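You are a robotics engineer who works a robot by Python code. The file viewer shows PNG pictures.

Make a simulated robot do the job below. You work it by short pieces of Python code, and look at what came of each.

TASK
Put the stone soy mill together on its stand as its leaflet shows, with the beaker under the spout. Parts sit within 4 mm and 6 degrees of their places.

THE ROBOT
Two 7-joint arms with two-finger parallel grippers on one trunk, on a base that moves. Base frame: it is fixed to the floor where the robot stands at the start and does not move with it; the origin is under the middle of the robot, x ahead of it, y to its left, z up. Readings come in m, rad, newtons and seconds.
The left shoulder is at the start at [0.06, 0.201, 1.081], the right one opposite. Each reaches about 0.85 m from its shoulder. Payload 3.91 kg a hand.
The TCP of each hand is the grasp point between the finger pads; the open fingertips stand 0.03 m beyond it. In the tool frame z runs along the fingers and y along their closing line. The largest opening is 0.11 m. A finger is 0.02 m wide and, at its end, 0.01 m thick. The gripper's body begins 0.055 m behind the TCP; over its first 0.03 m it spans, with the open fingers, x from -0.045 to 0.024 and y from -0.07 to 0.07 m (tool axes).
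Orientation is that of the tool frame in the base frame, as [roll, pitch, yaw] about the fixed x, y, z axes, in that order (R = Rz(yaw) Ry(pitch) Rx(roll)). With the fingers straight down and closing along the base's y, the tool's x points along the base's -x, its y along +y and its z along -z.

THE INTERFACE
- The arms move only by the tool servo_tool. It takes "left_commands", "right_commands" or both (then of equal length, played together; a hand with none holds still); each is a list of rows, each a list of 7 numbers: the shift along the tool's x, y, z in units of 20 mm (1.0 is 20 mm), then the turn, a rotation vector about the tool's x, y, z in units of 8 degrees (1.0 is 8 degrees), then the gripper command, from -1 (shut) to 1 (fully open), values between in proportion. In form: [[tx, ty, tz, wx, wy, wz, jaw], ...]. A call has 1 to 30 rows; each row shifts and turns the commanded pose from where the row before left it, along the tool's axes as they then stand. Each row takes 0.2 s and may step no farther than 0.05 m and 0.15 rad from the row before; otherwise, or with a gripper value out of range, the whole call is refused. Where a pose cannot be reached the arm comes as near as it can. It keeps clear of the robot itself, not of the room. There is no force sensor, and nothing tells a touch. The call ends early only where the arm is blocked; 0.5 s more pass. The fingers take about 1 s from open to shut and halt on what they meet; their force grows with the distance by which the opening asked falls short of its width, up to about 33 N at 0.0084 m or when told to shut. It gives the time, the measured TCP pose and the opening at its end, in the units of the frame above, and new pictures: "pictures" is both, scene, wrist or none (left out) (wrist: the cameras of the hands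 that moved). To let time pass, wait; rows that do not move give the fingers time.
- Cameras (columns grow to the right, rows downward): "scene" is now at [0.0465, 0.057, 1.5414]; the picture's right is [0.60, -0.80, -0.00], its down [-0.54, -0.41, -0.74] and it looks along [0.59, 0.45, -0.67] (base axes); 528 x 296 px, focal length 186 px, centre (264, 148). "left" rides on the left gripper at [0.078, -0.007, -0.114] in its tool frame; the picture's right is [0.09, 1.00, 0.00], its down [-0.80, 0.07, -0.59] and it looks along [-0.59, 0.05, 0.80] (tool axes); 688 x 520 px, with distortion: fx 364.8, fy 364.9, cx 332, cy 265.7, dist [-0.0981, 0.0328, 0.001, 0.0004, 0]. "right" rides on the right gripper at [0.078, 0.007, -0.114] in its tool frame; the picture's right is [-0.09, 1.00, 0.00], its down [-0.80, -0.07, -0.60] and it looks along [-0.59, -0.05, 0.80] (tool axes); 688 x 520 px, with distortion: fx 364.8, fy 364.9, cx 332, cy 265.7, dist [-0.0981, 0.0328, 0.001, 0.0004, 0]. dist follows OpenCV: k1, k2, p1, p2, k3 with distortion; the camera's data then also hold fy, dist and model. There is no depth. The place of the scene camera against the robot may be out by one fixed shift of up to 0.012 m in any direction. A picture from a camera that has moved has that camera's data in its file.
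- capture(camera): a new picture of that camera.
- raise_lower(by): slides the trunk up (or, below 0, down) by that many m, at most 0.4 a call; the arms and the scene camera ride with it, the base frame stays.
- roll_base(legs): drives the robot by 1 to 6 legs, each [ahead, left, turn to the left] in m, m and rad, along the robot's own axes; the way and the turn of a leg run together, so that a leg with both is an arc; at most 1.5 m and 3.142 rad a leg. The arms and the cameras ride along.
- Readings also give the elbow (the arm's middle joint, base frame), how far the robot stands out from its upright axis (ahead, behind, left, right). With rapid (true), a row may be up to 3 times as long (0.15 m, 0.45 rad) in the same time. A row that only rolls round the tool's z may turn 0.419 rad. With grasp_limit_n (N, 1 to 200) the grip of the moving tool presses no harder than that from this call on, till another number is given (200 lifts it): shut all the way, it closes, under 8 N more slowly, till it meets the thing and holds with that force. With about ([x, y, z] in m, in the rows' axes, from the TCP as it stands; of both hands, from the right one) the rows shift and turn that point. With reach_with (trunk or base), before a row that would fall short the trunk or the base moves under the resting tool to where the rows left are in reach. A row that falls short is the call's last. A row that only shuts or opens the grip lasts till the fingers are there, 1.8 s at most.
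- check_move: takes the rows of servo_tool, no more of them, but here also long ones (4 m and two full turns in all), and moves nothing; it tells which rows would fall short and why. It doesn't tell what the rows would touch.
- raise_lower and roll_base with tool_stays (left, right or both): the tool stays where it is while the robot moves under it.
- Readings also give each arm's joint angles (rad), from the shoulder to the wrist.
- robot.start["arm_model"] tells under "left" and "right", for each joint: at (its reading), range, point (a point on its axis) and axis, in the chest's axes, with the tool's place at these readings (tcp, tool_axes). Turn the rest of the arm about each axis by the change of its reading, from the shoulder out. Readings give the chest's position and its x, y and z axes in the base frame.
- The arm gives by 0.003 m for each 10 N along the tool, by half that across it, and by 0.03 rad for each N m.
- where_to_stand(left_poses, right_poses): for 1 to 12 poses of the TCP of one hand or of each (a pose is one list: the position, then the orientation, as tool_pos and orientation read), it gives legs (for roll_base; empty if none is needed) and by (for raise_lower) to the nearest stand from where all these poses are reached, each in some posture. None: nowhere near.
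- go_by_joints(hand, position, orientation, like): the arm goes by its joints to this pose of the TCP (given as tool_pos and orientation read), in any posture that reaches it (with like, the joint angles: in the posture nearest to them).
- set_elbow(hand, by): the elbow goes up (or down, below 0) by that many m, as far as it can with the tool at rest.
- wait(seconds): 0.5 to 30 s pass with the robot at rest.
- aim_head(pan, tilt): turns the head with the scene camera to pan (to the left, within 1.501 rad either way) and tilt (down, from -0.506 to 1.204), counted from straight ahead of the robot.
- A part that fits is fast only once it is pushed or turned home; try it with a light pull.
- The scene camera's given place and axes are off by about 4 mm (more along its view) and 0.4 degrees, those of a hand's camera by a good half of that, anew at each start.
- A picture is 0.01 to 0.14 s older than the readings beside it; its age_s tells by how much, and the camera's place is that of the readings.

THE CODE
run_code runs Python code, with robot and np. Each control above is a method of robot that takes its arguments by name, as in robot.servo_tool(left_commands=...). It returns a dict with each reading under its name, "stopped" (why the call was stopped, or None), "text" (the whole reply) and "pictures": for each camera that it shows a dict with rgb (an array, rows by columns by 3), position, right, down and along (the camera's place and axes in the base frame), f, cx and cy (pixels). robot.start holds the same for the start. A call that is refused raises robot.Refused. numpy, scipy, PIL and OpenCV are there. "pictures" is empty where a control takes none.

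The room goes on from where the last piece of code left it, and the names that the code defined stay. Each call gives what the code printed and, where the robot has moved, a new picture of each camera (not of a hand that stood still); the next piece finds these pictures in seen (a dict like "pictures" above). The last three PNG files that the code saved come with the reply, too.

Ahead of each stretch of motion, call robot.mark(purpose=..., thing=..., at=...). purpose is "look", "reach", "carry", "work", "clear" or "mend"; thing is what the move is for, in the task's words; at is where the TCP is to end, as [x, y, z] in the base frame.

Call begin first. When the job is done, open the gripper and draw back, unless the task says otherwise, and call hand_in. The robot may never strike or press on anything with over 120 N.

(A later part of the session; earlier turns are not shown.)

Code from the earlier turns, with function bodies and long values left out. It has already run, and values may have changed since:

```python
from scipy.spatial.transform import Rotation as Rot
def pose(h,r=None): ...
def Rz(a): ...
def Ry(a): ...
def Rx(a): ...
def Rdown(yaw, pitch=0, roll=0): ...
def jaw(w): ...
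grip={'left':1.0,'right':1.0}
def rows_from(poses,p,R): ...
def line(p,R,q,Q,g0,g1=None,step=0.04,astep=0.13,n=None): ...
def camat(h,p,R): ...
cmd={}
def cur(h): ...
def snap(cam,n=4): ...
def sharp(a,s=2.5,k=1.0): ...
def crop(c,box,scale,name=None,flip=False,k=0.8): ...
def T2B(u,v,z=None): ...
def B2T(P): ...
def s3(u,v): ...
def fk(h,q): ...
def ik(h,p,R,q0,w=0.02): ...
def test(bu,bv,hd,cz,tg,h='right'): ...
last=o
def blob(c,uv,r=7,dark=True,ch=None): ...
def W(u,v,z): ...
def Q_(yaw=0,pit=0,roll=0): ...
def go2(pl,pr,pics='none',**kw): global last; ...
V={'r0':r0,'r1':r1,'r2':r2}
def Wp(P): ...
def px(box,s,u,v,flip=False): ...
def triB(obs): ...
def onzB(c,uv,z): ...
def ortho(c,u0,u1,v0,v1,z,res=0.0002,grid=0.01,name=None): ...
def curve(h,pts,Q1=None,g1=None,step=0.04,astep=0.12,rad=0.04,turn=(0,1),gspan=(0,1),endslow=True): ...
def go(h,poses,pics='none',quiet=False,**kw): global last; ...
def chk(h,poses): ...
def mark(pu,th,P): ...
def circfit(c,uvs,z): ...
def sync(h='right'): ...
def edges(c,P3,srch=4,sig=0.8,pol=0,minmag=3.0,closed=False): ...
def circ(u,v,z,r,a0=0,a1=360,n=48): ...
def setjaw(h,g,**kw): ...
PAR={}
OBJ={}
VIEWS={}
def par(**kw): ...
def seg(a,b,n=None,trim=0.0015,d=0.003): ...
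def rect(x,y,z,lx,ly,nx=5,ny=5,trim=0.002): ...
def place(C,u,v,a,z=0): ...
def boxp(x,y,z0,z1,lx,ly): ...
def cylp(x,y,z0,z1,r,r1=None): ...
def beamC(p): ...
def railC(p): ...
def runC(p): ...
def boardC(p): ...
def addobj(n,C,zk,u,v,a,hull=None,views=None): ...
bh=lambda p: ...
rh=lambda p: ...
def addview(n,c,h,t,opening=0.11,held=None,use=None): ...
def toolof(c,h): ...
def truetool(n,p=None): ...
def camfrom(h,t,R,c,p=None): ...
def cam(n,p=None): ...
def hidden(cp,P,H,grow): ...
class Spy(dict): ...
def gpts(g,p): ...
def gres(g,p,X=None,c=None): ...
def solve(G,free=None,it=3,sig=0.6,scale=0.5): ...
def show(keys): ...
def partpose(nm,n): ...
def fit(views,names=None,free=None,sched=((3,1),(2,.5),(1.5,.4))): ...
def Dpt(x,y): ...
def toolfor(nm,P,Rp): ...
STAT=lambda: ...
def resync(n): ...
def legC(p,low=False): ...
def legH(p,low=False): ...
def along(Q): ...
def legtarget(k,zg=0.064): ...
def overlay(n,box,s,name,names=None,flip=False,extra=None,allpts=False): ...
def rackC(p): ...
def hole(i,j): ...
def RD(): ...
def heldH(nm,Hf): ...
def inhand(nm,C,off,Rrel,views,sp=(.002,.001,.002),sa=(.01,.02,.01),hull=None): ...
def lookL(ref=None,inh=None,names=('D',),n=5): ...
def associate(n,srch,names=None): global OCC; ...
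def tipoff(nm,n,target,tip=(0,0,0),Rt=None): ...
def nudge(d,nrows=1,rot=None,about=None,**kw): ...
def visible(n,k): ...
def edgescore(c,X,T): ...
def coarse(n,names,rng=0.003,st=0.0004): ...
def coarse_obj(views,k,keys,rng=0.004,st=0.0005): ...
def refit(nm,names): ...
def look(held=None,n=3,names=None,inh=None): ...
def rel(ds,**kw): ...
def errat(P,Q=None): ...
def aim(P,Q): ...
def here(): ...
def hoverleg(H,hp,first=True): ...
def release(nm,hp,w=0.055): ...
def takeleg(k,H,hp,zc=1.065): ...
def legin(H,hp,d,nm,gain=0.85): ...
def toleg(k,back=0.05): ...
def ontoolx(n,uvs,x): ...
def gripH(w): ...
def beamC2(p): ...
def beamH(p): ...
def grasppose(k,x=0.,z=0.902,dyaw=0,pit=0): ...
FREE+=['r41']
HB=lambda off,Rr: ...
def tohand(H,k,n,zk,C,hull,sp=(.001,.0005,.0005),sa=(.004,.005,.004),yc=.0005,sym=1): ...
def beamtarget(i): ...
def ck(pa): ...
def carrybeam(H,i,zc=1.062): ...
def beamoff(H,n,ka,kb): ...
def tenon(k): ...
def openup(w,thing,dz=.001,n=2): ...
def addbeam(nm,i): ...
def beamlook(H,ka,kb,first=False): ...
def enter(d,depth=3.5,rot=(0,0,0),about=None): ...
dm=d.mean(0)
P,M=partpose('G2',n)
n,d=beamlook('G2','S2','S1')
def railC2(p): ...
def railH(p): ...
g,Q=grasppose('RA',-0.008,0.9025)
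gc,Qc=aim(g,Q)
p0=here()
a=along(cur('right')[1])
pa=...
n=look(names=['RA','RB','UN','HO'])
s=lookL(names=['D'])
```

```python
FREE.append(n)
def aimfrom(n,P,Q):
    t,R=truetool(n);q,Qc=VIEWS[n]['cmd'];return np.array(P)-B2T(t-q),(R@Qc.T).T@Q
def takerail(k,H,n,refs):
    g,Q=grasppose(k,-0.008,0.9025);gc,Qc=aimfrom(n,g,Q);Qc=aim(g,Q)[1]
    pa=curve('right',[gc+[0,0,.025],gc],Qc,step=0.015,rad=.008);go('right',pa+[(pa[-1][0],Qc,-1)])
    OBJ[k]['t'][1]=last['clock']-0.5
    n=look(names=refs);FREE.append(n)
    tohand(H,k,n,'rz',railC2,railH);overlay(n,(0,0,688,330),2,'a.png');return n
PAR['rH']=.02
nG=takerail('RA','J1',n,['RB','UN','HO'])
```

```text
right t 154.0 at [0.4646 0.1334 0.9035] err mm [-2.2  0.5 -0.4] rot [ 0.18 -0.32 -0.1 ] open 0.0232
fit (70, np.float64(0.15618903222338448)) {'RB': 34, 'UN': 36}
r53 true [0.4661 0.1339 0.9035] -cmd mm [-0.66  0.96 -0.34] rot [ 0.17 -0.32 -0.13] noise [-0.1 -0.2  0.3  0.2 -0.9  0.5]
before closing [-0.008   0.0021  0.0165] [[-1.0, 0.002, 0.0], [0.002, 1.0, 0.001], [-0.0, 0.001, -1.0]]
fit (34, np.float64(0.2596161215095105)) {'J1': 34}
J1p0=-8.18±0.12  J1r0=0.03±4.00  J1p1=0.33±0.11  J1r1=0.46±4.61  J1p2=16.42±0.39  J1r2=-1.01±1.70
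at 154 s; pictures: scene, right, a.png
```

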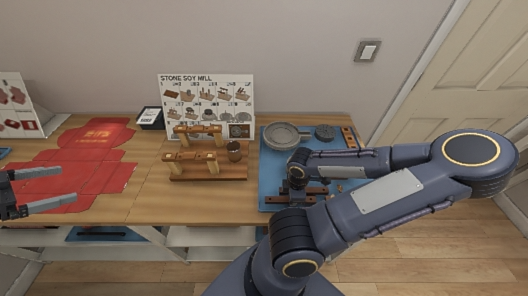

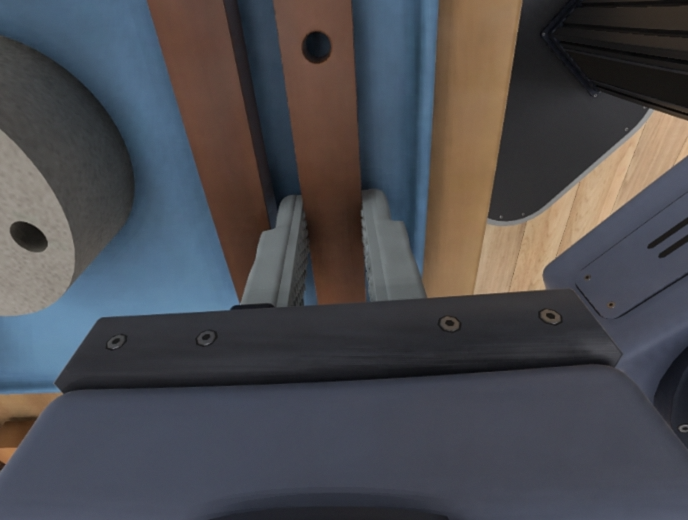

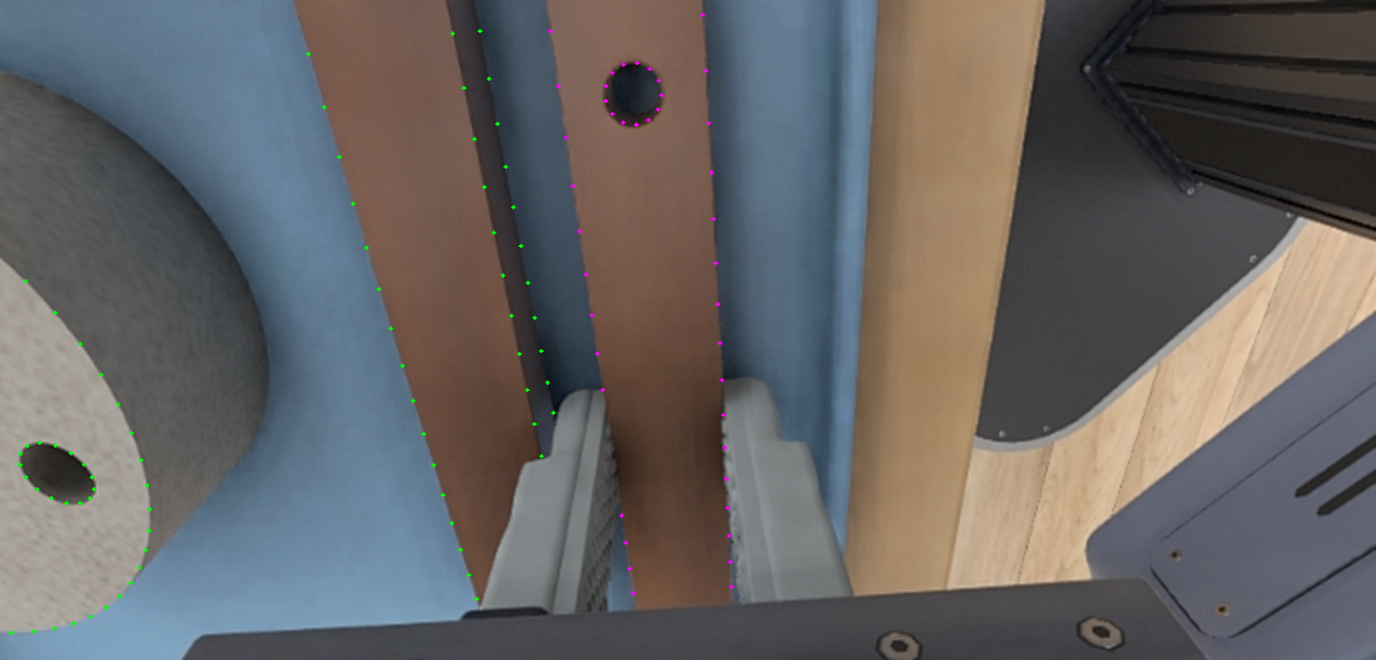

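```python
def bpt(k,x,y=0,z=0): return place([np.array([[x,y,z]])],PAR[k+'u'],PAR[k+'v'],PAR[k+'a'],PAR['Bz'])[0][0]
def railtarget(j):
    a,b=bpt('BN',j*.035,0,.012),bpt('BF',j*.035,0,.012);return (a+b)/2,Rz(np.degrees(np.arctan2(b[1]-a[1],b[0]-a[0]))),a,b
def railoff(H,n,j):
    P,M=partpose(H,n);c,Rr,a,b=railtarget(j);o=np.array([P+M@[-.075,0,0]-a,P+M@[.075,0,0]-b])*1000
    print('near',o[0].round(2),'far',o[1].round(2),'rot',np.degrees(Rot.from_matrix(M@Rr.T).as_rotvec()).round(2),'span',np.linalg.norm(b-a).round(4));return o
STAND=['D','S1','S2','S3','S4','BF','BN']
def raillook(H,j,first=False):
    st=[k for k in STAND if k in OBJ]
    n=look(heldH(H,railH(PAR)),names=st,inh=H);s=lookL(n,H,['D','S1','S3','BN','BF'])
    fit([n,s],[H]+st,lambda k:k.startswith(n+'_') or k.startswith(s+'_') or (first and k[:2] in(H,'BN','BF')),((1.5,.4),(1.5,.4)))
    d=railoff(H,n,j);overlay(n,(0,0,688,330),2.5,'a.png',extra=[circ(*bpt('BN',j*.035,0,-.008),.0046,n=16)]);overlay(s,(200,40,480,220),5,'b.png',flip=True);return n,d
def carryrail(H,j):
    c,Rr,_,_=railtarget(j);t,R=aim(*toolfor(H,c+[0,0,.013],Rr));p0=here()
    pa=curve('right',[[p0[0],p0[1],1.065],[t[0],t[1],1.07],t],R,rad=[.07,.03],turn=(.28,.9),astep=.1,step=.033)
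    mark('carry','cross rail',t-[0,0,.013]);print(len(pa))
    if not chk('right',pa): raise Exception('reach')
    go('right',pa);print(last['right_joint angles'])
    n,d=raillook(H,j,True);FREE.append(n);show([x for x in PAR if x[:2] in(H,'BN','BF')]);return n,d
n,d=carryrail('J1',1)
```

```text
24
right t 159.1 at [0.6461 0.5505 1.0423] err mm [-1.6  2.3  0.2] rot [ 0.33 -0.16 -0.02] open 0.0232
[-0.396, 0.829, -0.707, 1.098, 0.166, 1.306, 0.675]
fit (199, np.float64(0.32275910344221903)) {'BF': 11, 'BN': 114, 'D': 36, 'S4': 38}
r54 true [0.6455 0.5504 1.0422] -cmd mm [-2.25  2.21  0.12] rot [ 0.13 -0.09  0.19] noise [ 0.8 -1.  -0.3 -1.8  1.6  1.1]
fit (392, np.float64(0.19175709742780855)) {'BF': 90, 'BN': 117, 'D': 74, 'S1': 59, 'S3': 52}
fit (738, np.float64(0.21111221496914448)) {'BF': 94, 'BN': 239, 'D': 109, 'J1': 106, 'S1': 58, 'S2': 42, 'S3': 52, 'S4': 38}
near [-3.64  1.4  15.03] far [-3.82  2.56 14.62] rot [0.24 0.16 0.44] span 0.1502
BFu=732.78±0.23  BFv=515.06±0.40  BFa=90.96±0.18  BNu=582.66±0.16  BNv=513.31±0.16  BNa=91.02±0.06  J1p0=-8.13±0.10  J1r0=-0.03±3.83  J1p1=0.38±0.10  J1r1=1.80±2.05  J1p2=16.51±0.19  J1r2=-0.25±1.71
at 159 s; pictures: scene, right, a.png, b.png
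```

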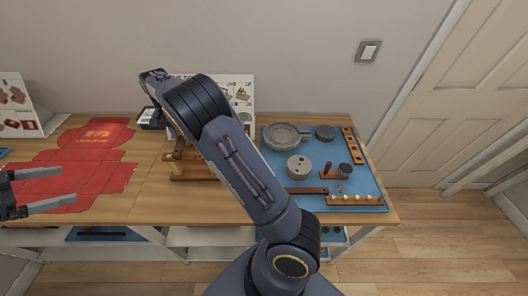

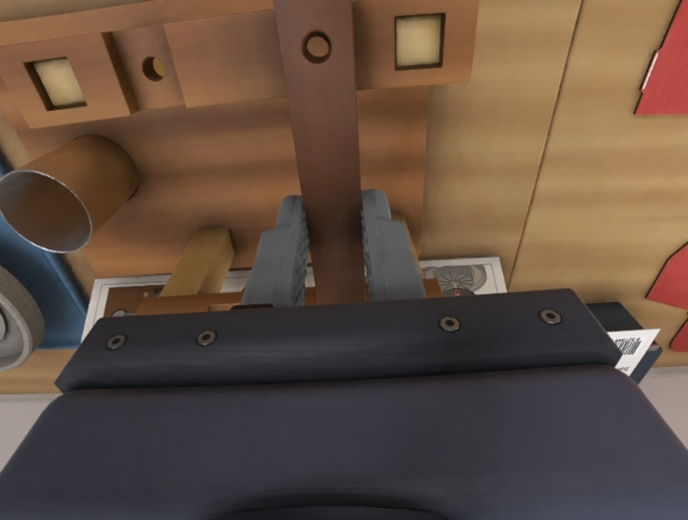

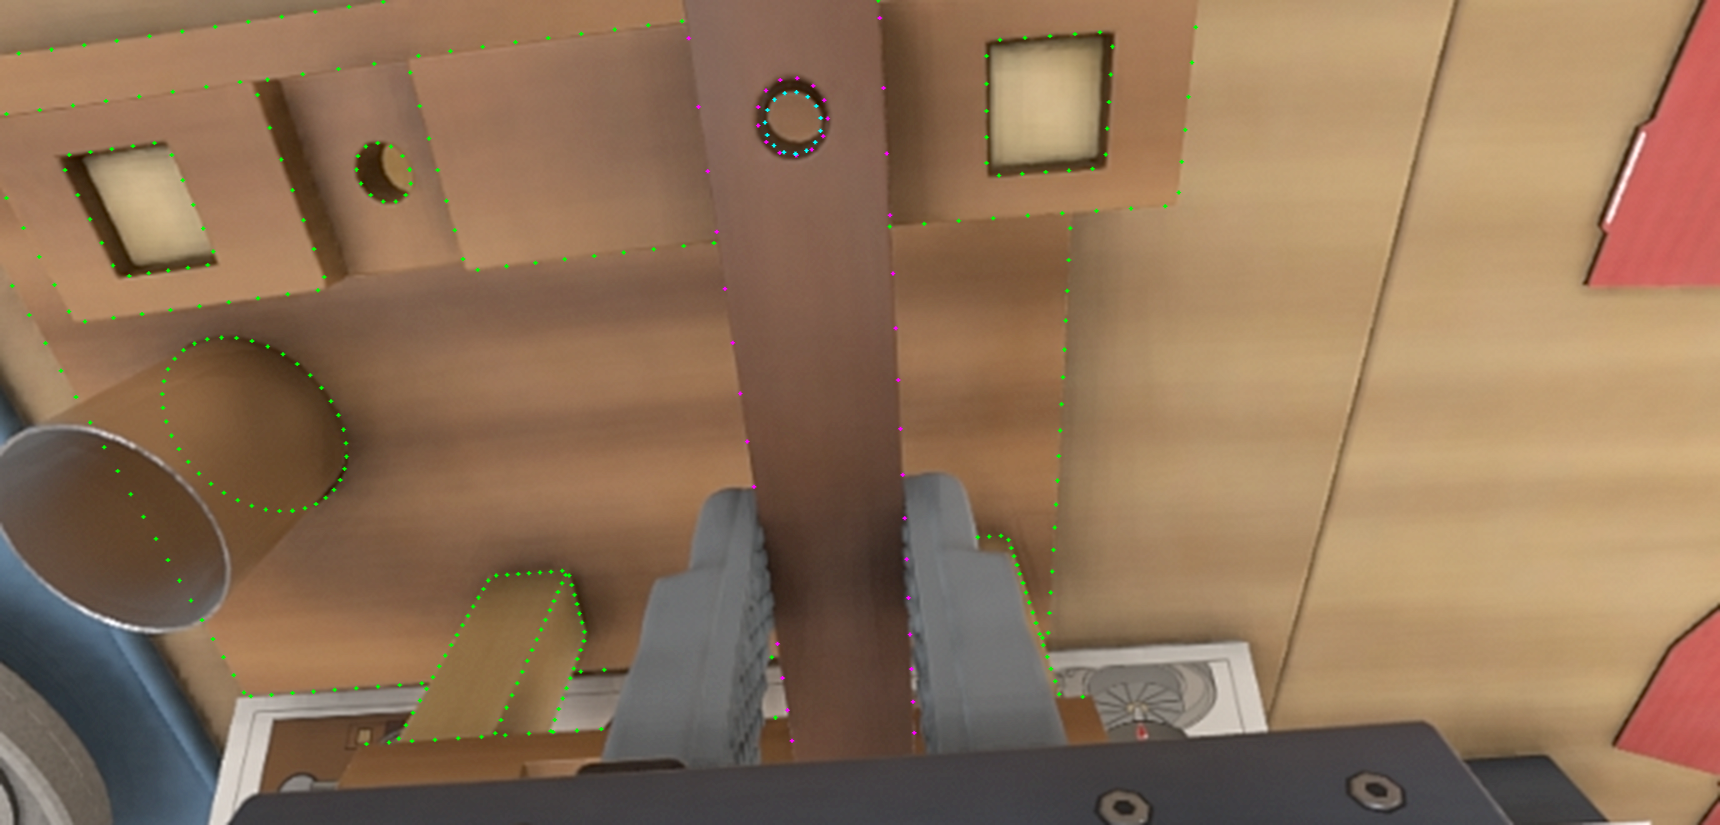

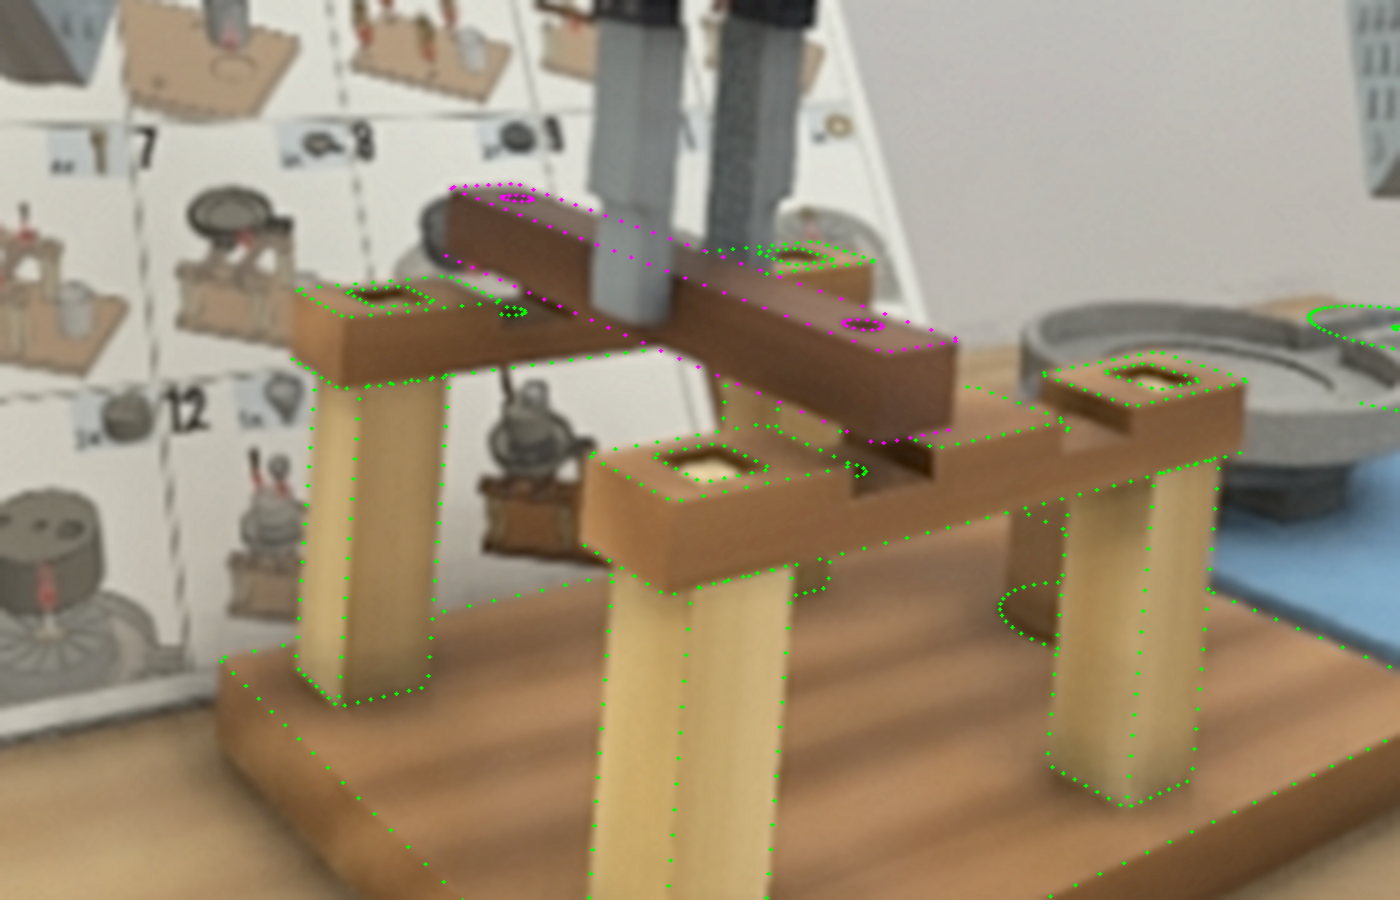

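```python
dm=d.mean(0);P,M=partpose('J1',n)
enter([dm[0]*.92,dm[1]*.9,dm[2]-8],depth=3.5,rot=(-.15,-.1,-.35),about=P-[0,0,.02])
n,d=raillook('J1',1)
```

```text
right t 160.6 at [0.6507 0.5492 1.0312] err mm [-0.4  2.6 -0.6] rot [ 0.37 -0.18 -0.07] open 0.0232
fit (194, np.float64(0.31181877917058876)) {'BF': 10, 'BN': 96, 'D': 32, 'S3': 14, 'S4': 42}
r55 true [0.6504 0.5488 1.0315] -cmd mm [-0.64  2.21 -0.26] rot [ 0.2  -0.28 -0.07] noise [-1.2  0.3 -0.7 -0.9 -0.8 -1.3]
fit (376, np.float64(0.16603861034902773)) {'BF': 81, 'BN': 114, 'D': 71, 'S1': 58, 'S3': 52}
fit (714, np.float64(0.19815954097264796)) {'BF': 93, 'BN': 214, 'D': 104, 'J1': 93, 'S1': 57, 'S2': 43, 'S3': 67, 'S4': 43}
near [1.58 0.2  4.09] far [ 1.42 -0.04  4.1 ] rot [ 0.16 -0.   -0.09] span 0.1502
at 161 s; pictures: scene, right, a.png, b.png
```

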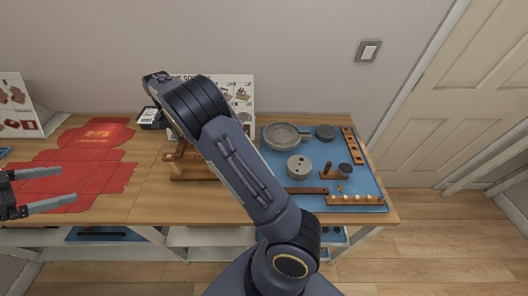

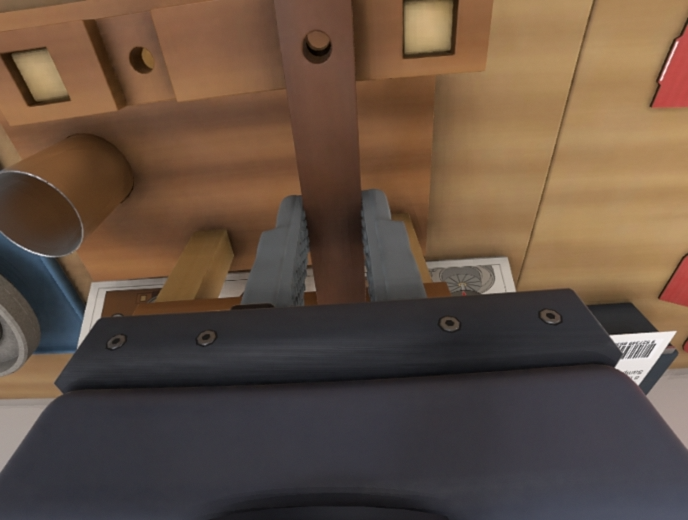

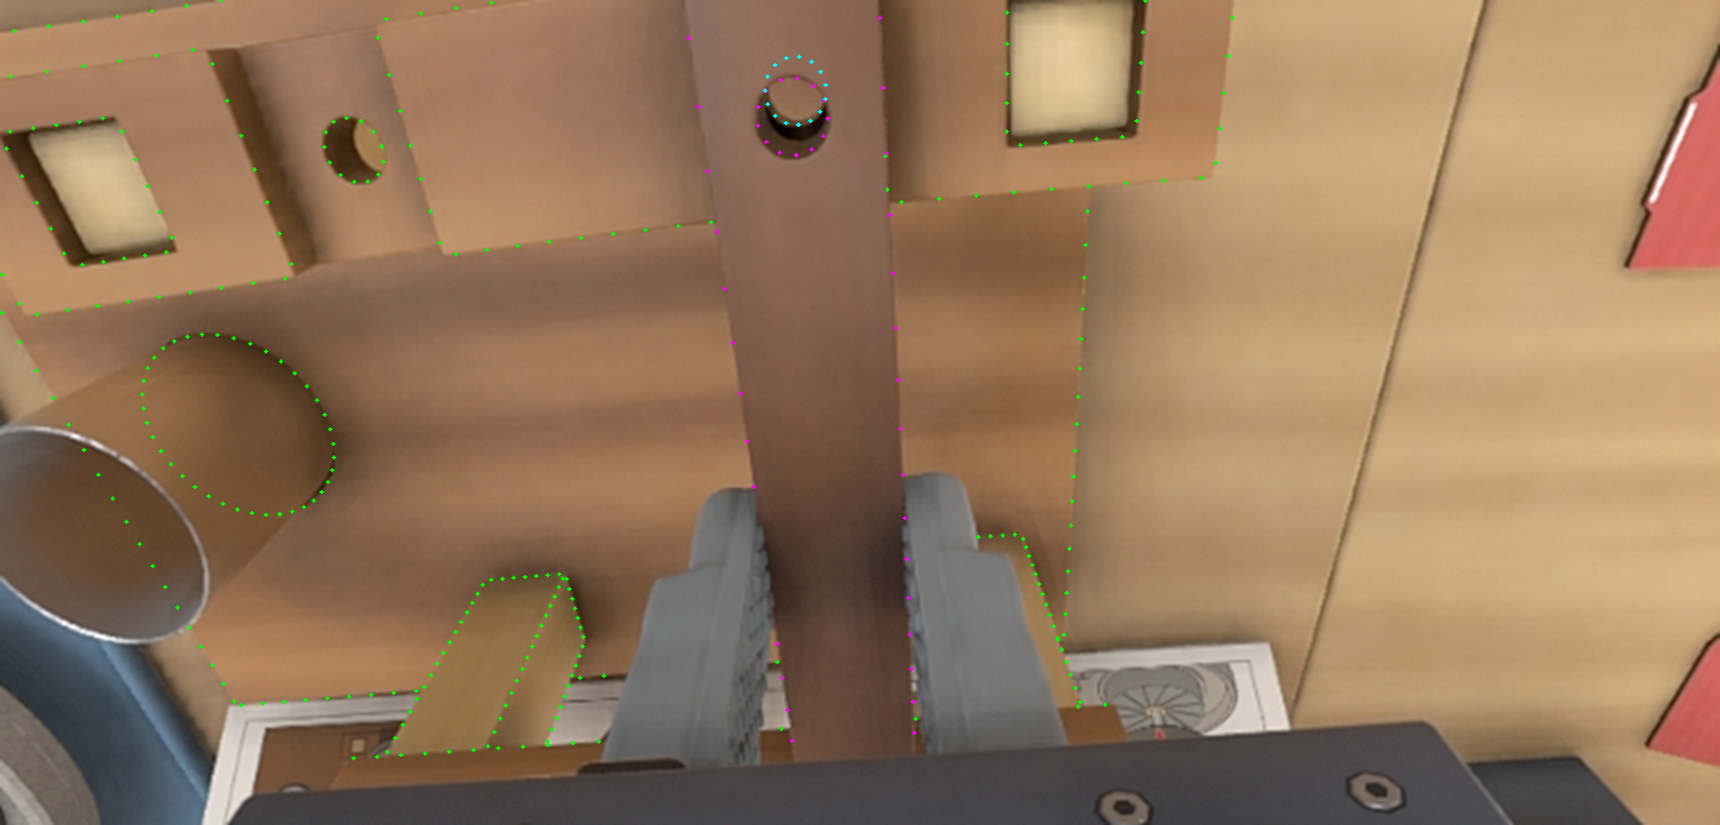

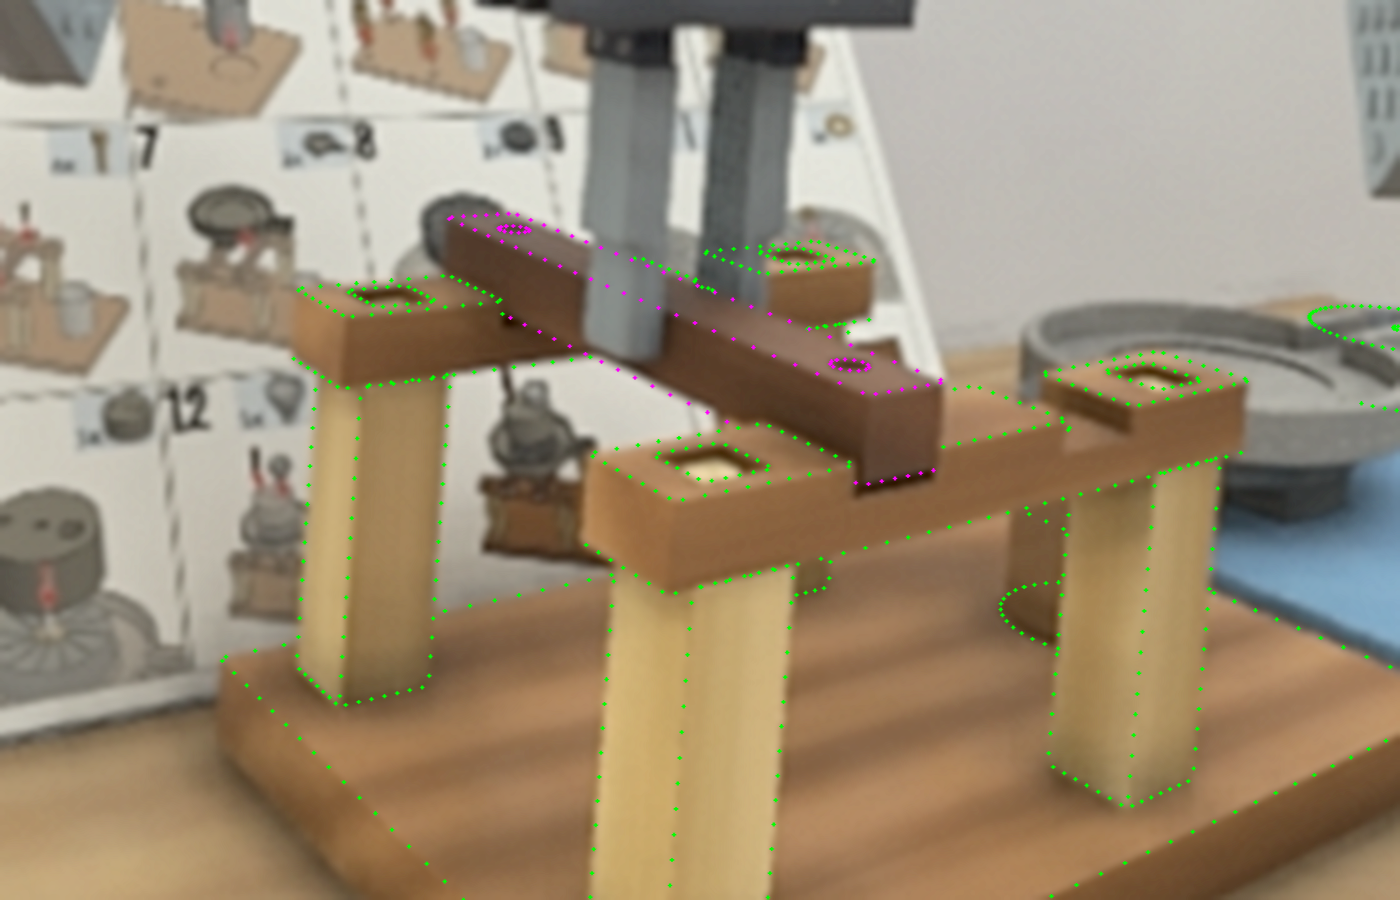

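```python
FREE.append(n)
rel([[-1.1,0,-1.5],[-1.1,0,-3],[-1.1,0,-4.3]])
n,d=raillook('J1',1);crop(V[n],(290,15,345,75),14,'c.png');
```

```text
right t 161.5 at [0.6482 0.5486 1.0268] err mm [-1.7  2.1 -0.7] rot [ 0.25 -0.18  0.04] open 0.0232
fit (178, np.float64(0.2910341867506749)) {'BN': 105, 'D': 35, 'S4': 38}
r56 true [0.6479 0.5488 1.0276] -cmd mm [-2.11  2.25  0.07] rot [ 0.15 -0.26  0.07] noise [-0.4 -0.3 -0.7  0.4 -1.  -0.9]
fit (369, np.float64(0.163285573210838)) {'BF': 78, 'BN': 112, 'D': 71, 'S1': 58, 'S3': 50}
fit (688, np.float64(0.1850487979478992)) {'BF': 77, 'BN': 223, 'D': 106, 'J1': 91, 'S1': 58, 'S2': 42, 'S3': 53, 'S4': 38}
near [-1.01  0.04  0.15] far [-1.18  0.17  0.16] rot [ 0.13 -0.    0.05] span 0.1502
at 162 s; pictures: scene, right, a.png, b.png, c.png
```

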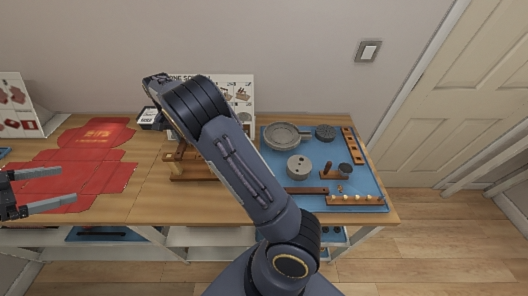

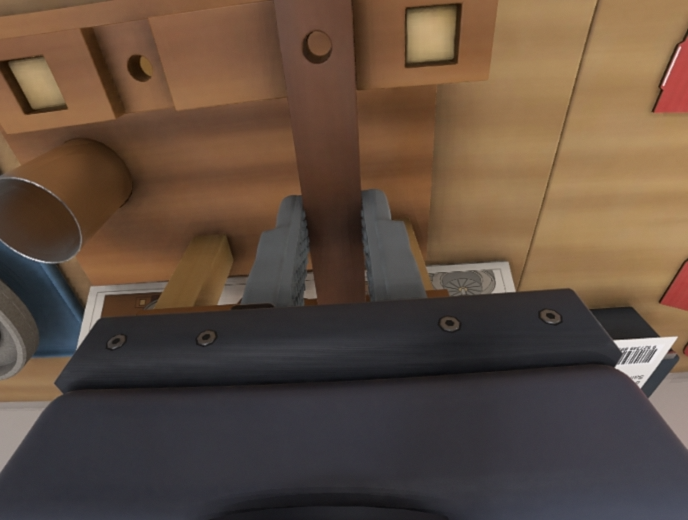

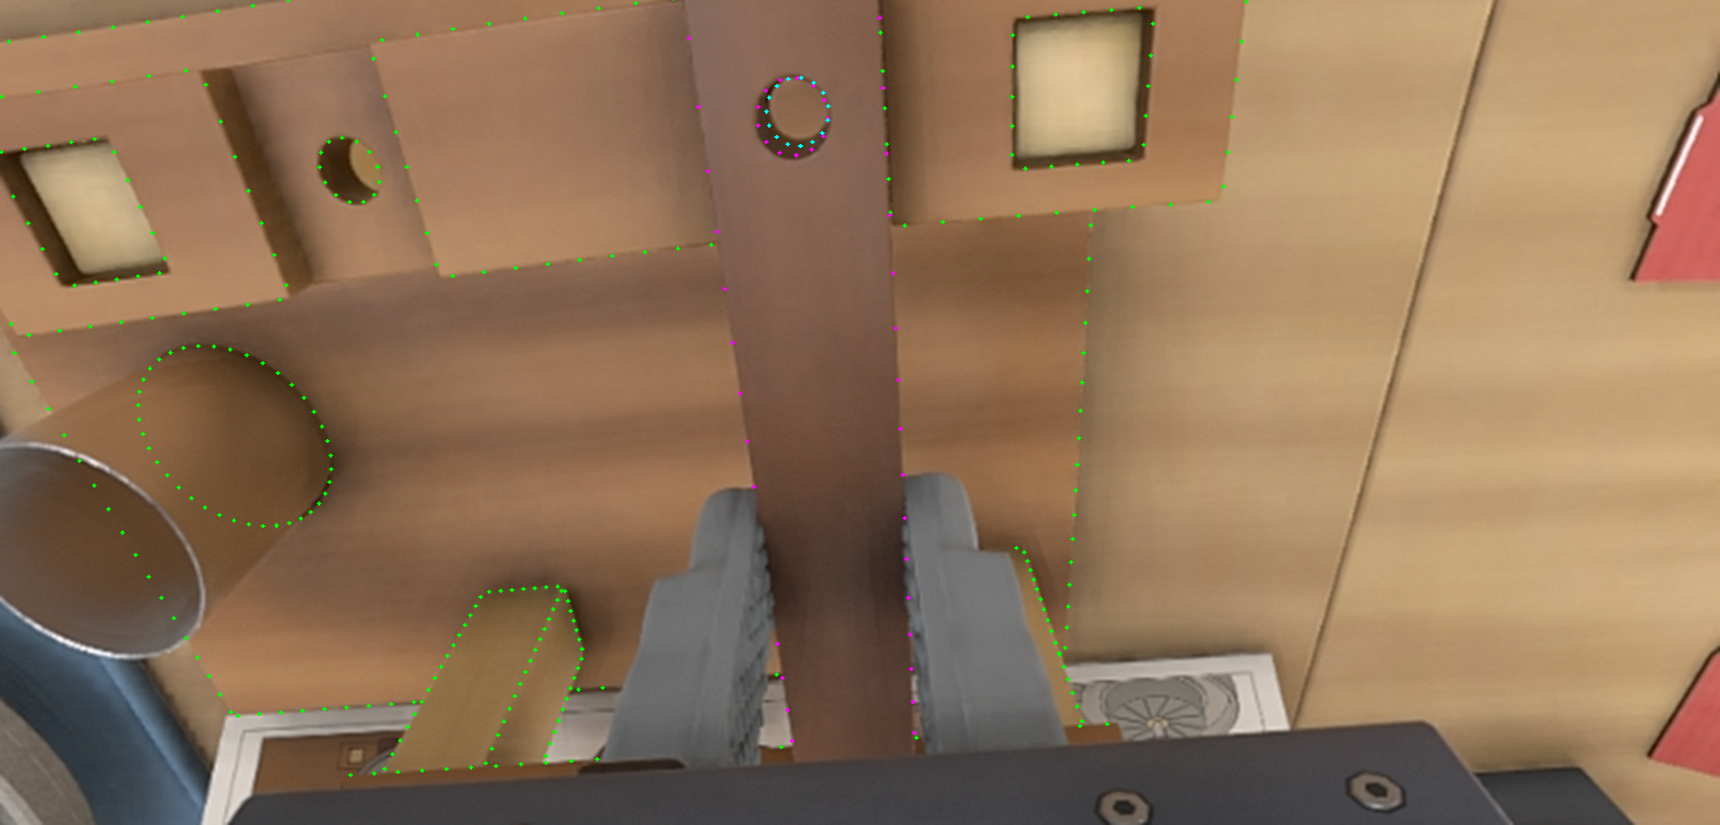

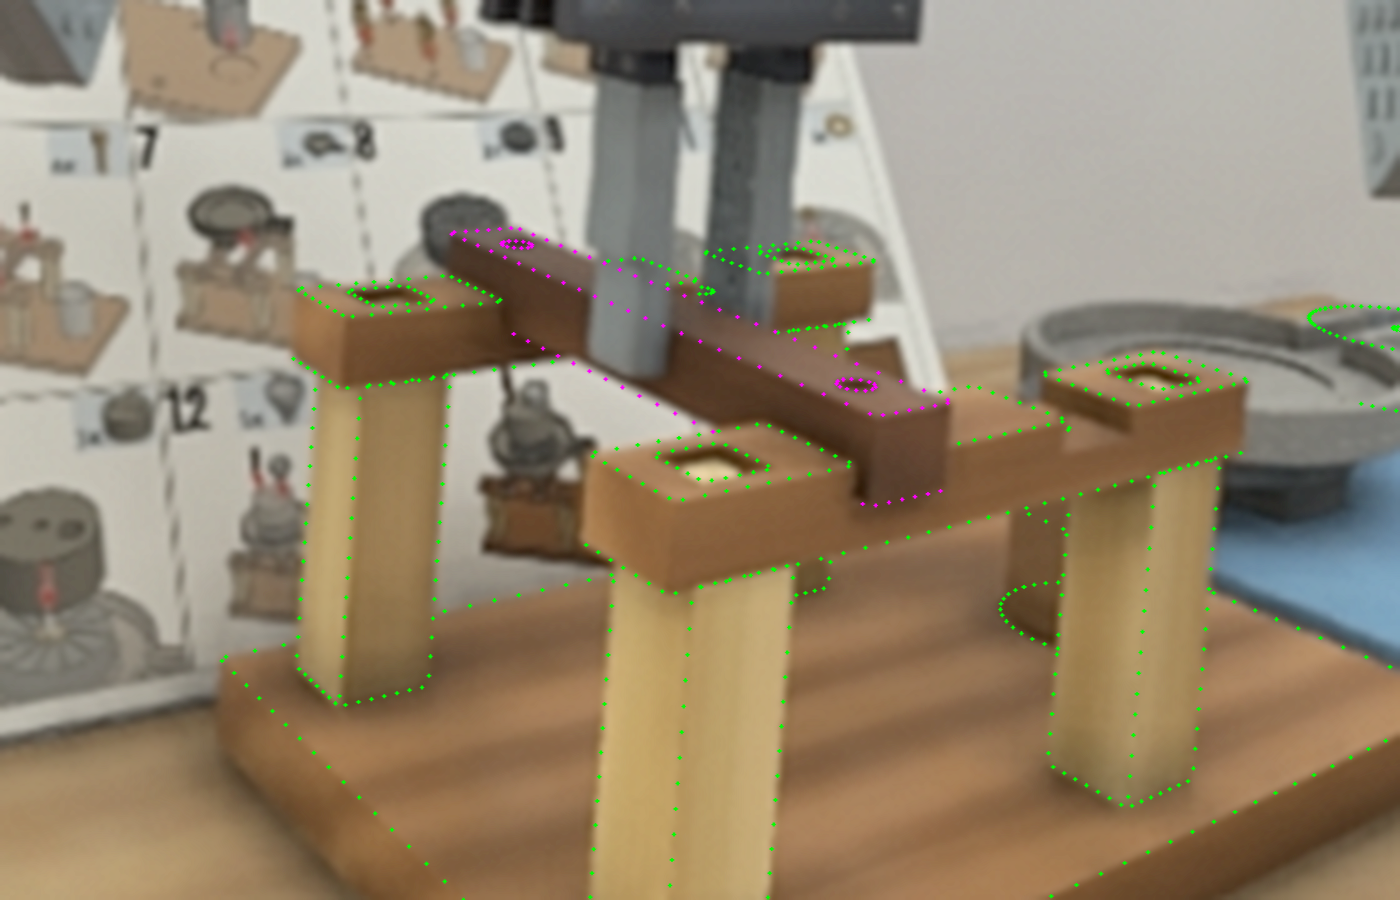

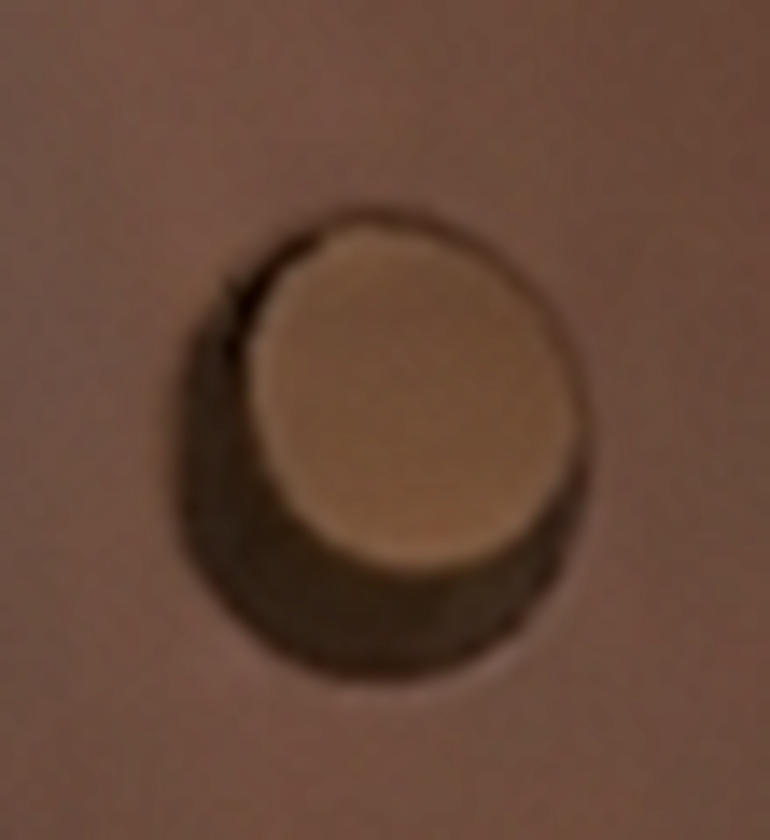

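```python
rel([[.5,0,.1],[.5,0,.1]])
n,d=raillook('J1',1);crop(V[n],(290,15,345,75),14,'c.png');
```

```text
right t 162.2 at [0.6494 0.5466 1.0275] err mm [-1.1  0.1 -0.1] rot [ 0.37 -0.18  0.04] open 0.0232
fit (184, np.float64(0.2839341317889266)) {'BN': 97, 'D': 37, 'S3': 14, 'S4': 36}
r57 true [0.6484 0.5481 1.0274] -cmd mm [-2.04  1.52 -0.15] rot [ 0.21 -0.28  0.01] noise [-0.   1.   1.  -1.4  0.4  0.2]
fit (386, np.float64(0.19571614314316899)) {'BF': 85, 'BN': 121, 'D': 72, 'S1': 59, 'S3': 49}
fit (709, np.float64(0.20233944626724898)) {'BF': 84, 'BN': 224, 'D': 109, 'J1': 91, 'S1': 57, 'S2': 41, 'S3': 67, 'S4': 36}
near [-0.44 -0.54  0.  ] far [-0.61 -0.55  0.01] rot [ 0.16 -0.   -0.  ] span 0.1502
at 162 s; pictures: scene, a.png, b.png, c.png
```

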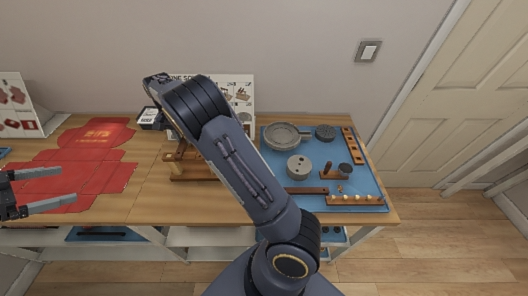

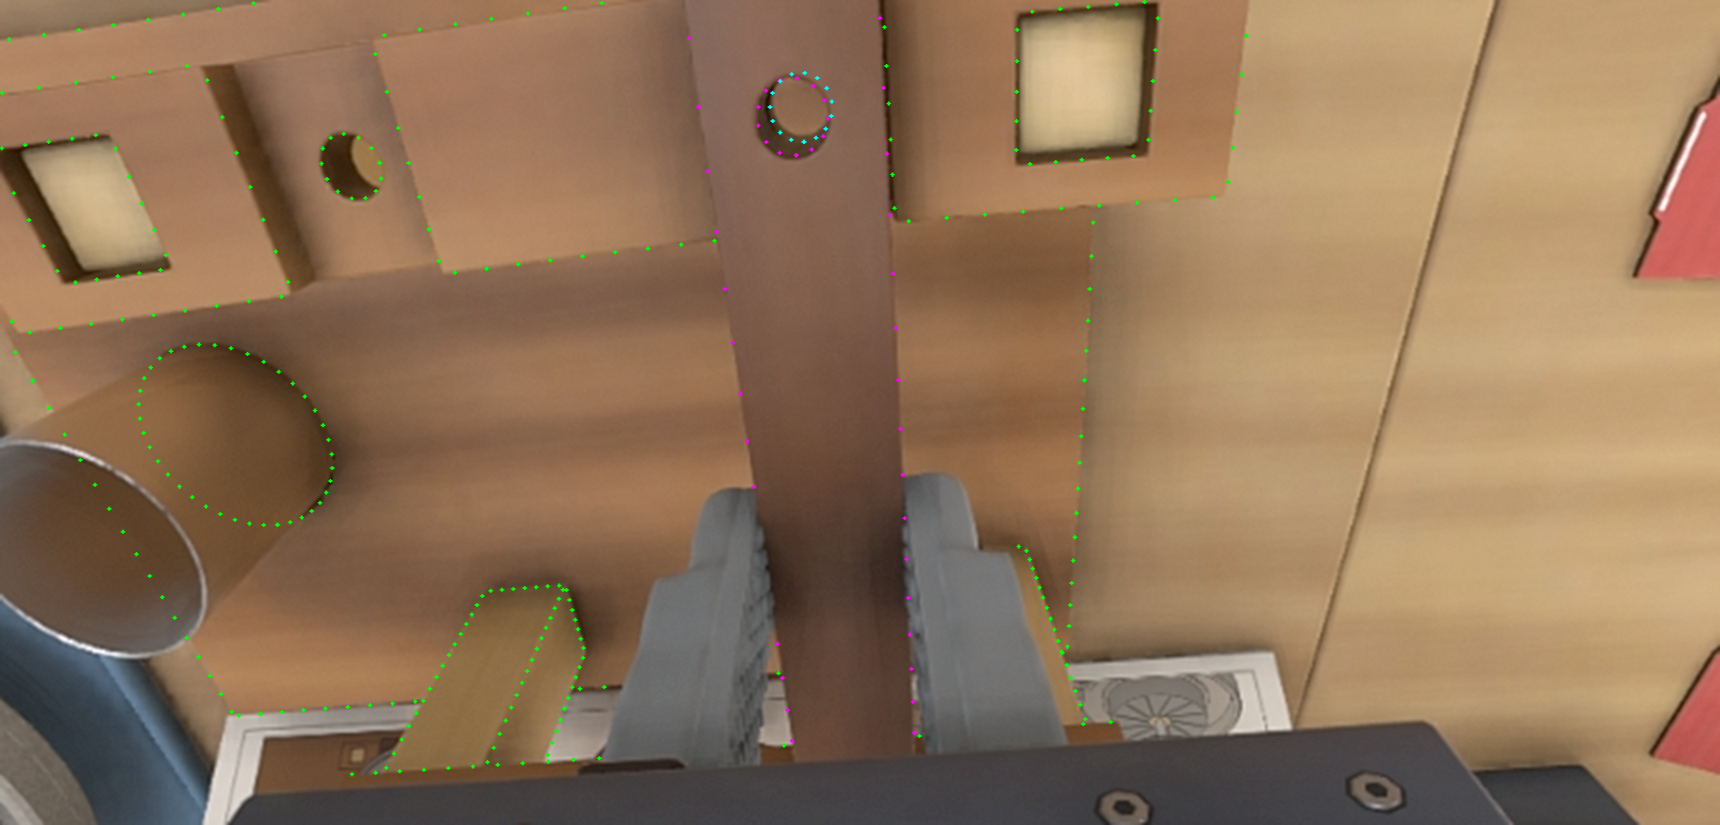

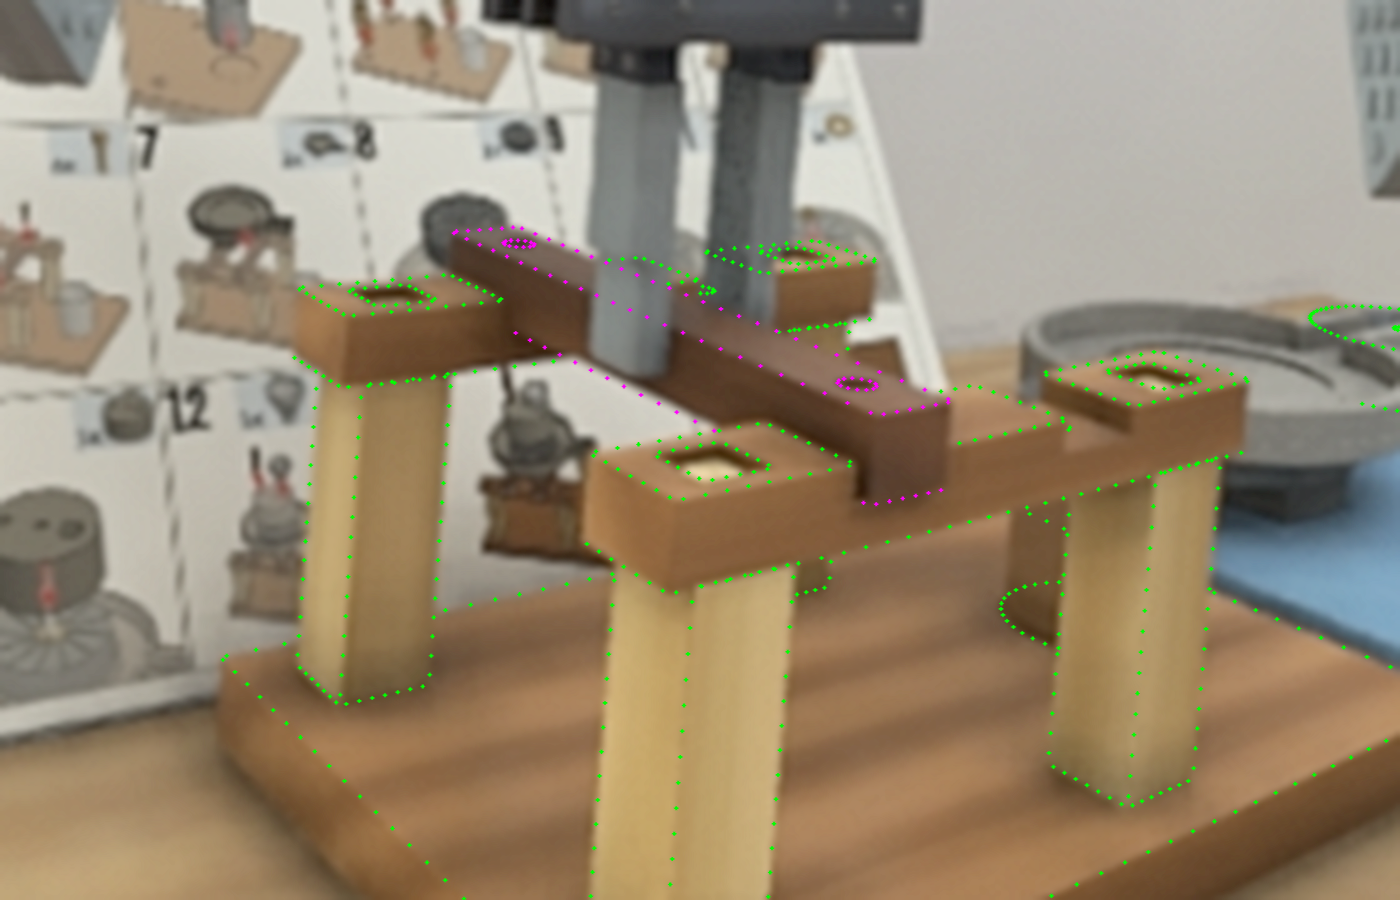

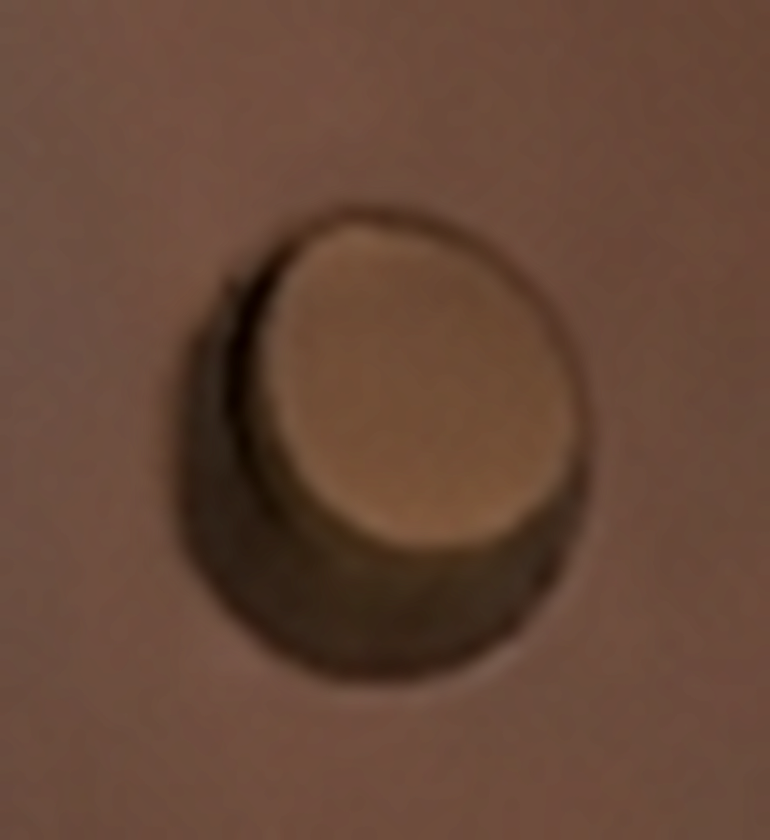

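```python
import inspect
print(here(), cmd['right'])
```

```text
[0.6505 0.5465 1.0276] (array([0.5191, 0.6726, 1.0276]), array([[-0.9746, -0.224 , -0.0029],
       [-0.224 ,  0.9746, -0.0014],
       [ 0.0032, -0.0007, -1.    ]]))
at 162 s; pictures: none, as the robot has not moved
```

```python
mark('work','cross rail',here()+[0,0,-.002])
rel([[0.35,0.35,-0.3],[0.35,0.35,-2.5],[0.35,0.35,-0.3]])
n,d=raillook('J1',1)
overlay(n,(0,0,688,520),1.5,'a.png')
```

```text
right t 162.9 at [0.6501 0.5471 1.0273] err mm [-0.8  0.2  0. ] rot [ 0.37 -0.18  0.04] open 0.0232
fit (178, np.float64(0.2901311013905616)) {'BN': 92, 'D': 36, 'S3': 14, 'S4': 36}
r58 true [0.6491 0.5483 1.0274] -cmd mm [-1.76  1.36  0.09] rot [ 0.21 -0.24  0.09] noise [-0.9 -0.1  0.5 -1.  -1.1  0.2]
fit (381, np.float64(0.1786991817565569)) {'BF': 80, 'BN': 120, 'D': 72, 'S1': 59, 'S3': 50}
fit (701, np.float64(0.203565034481224)) {'BF': 79, 'BN': 220, 'D': 108, 'J1': 91, 'S1': 59, 'S2': 42, 'S3': 66, 'S4': 36}
near [ 0.18 -0.47 -0.03] far [ 0.02 -0.29 -0.09] rot [0.17 0.03 0.07] span 0.1502
at 163 s; pictures: scene, b.png, a.png
```

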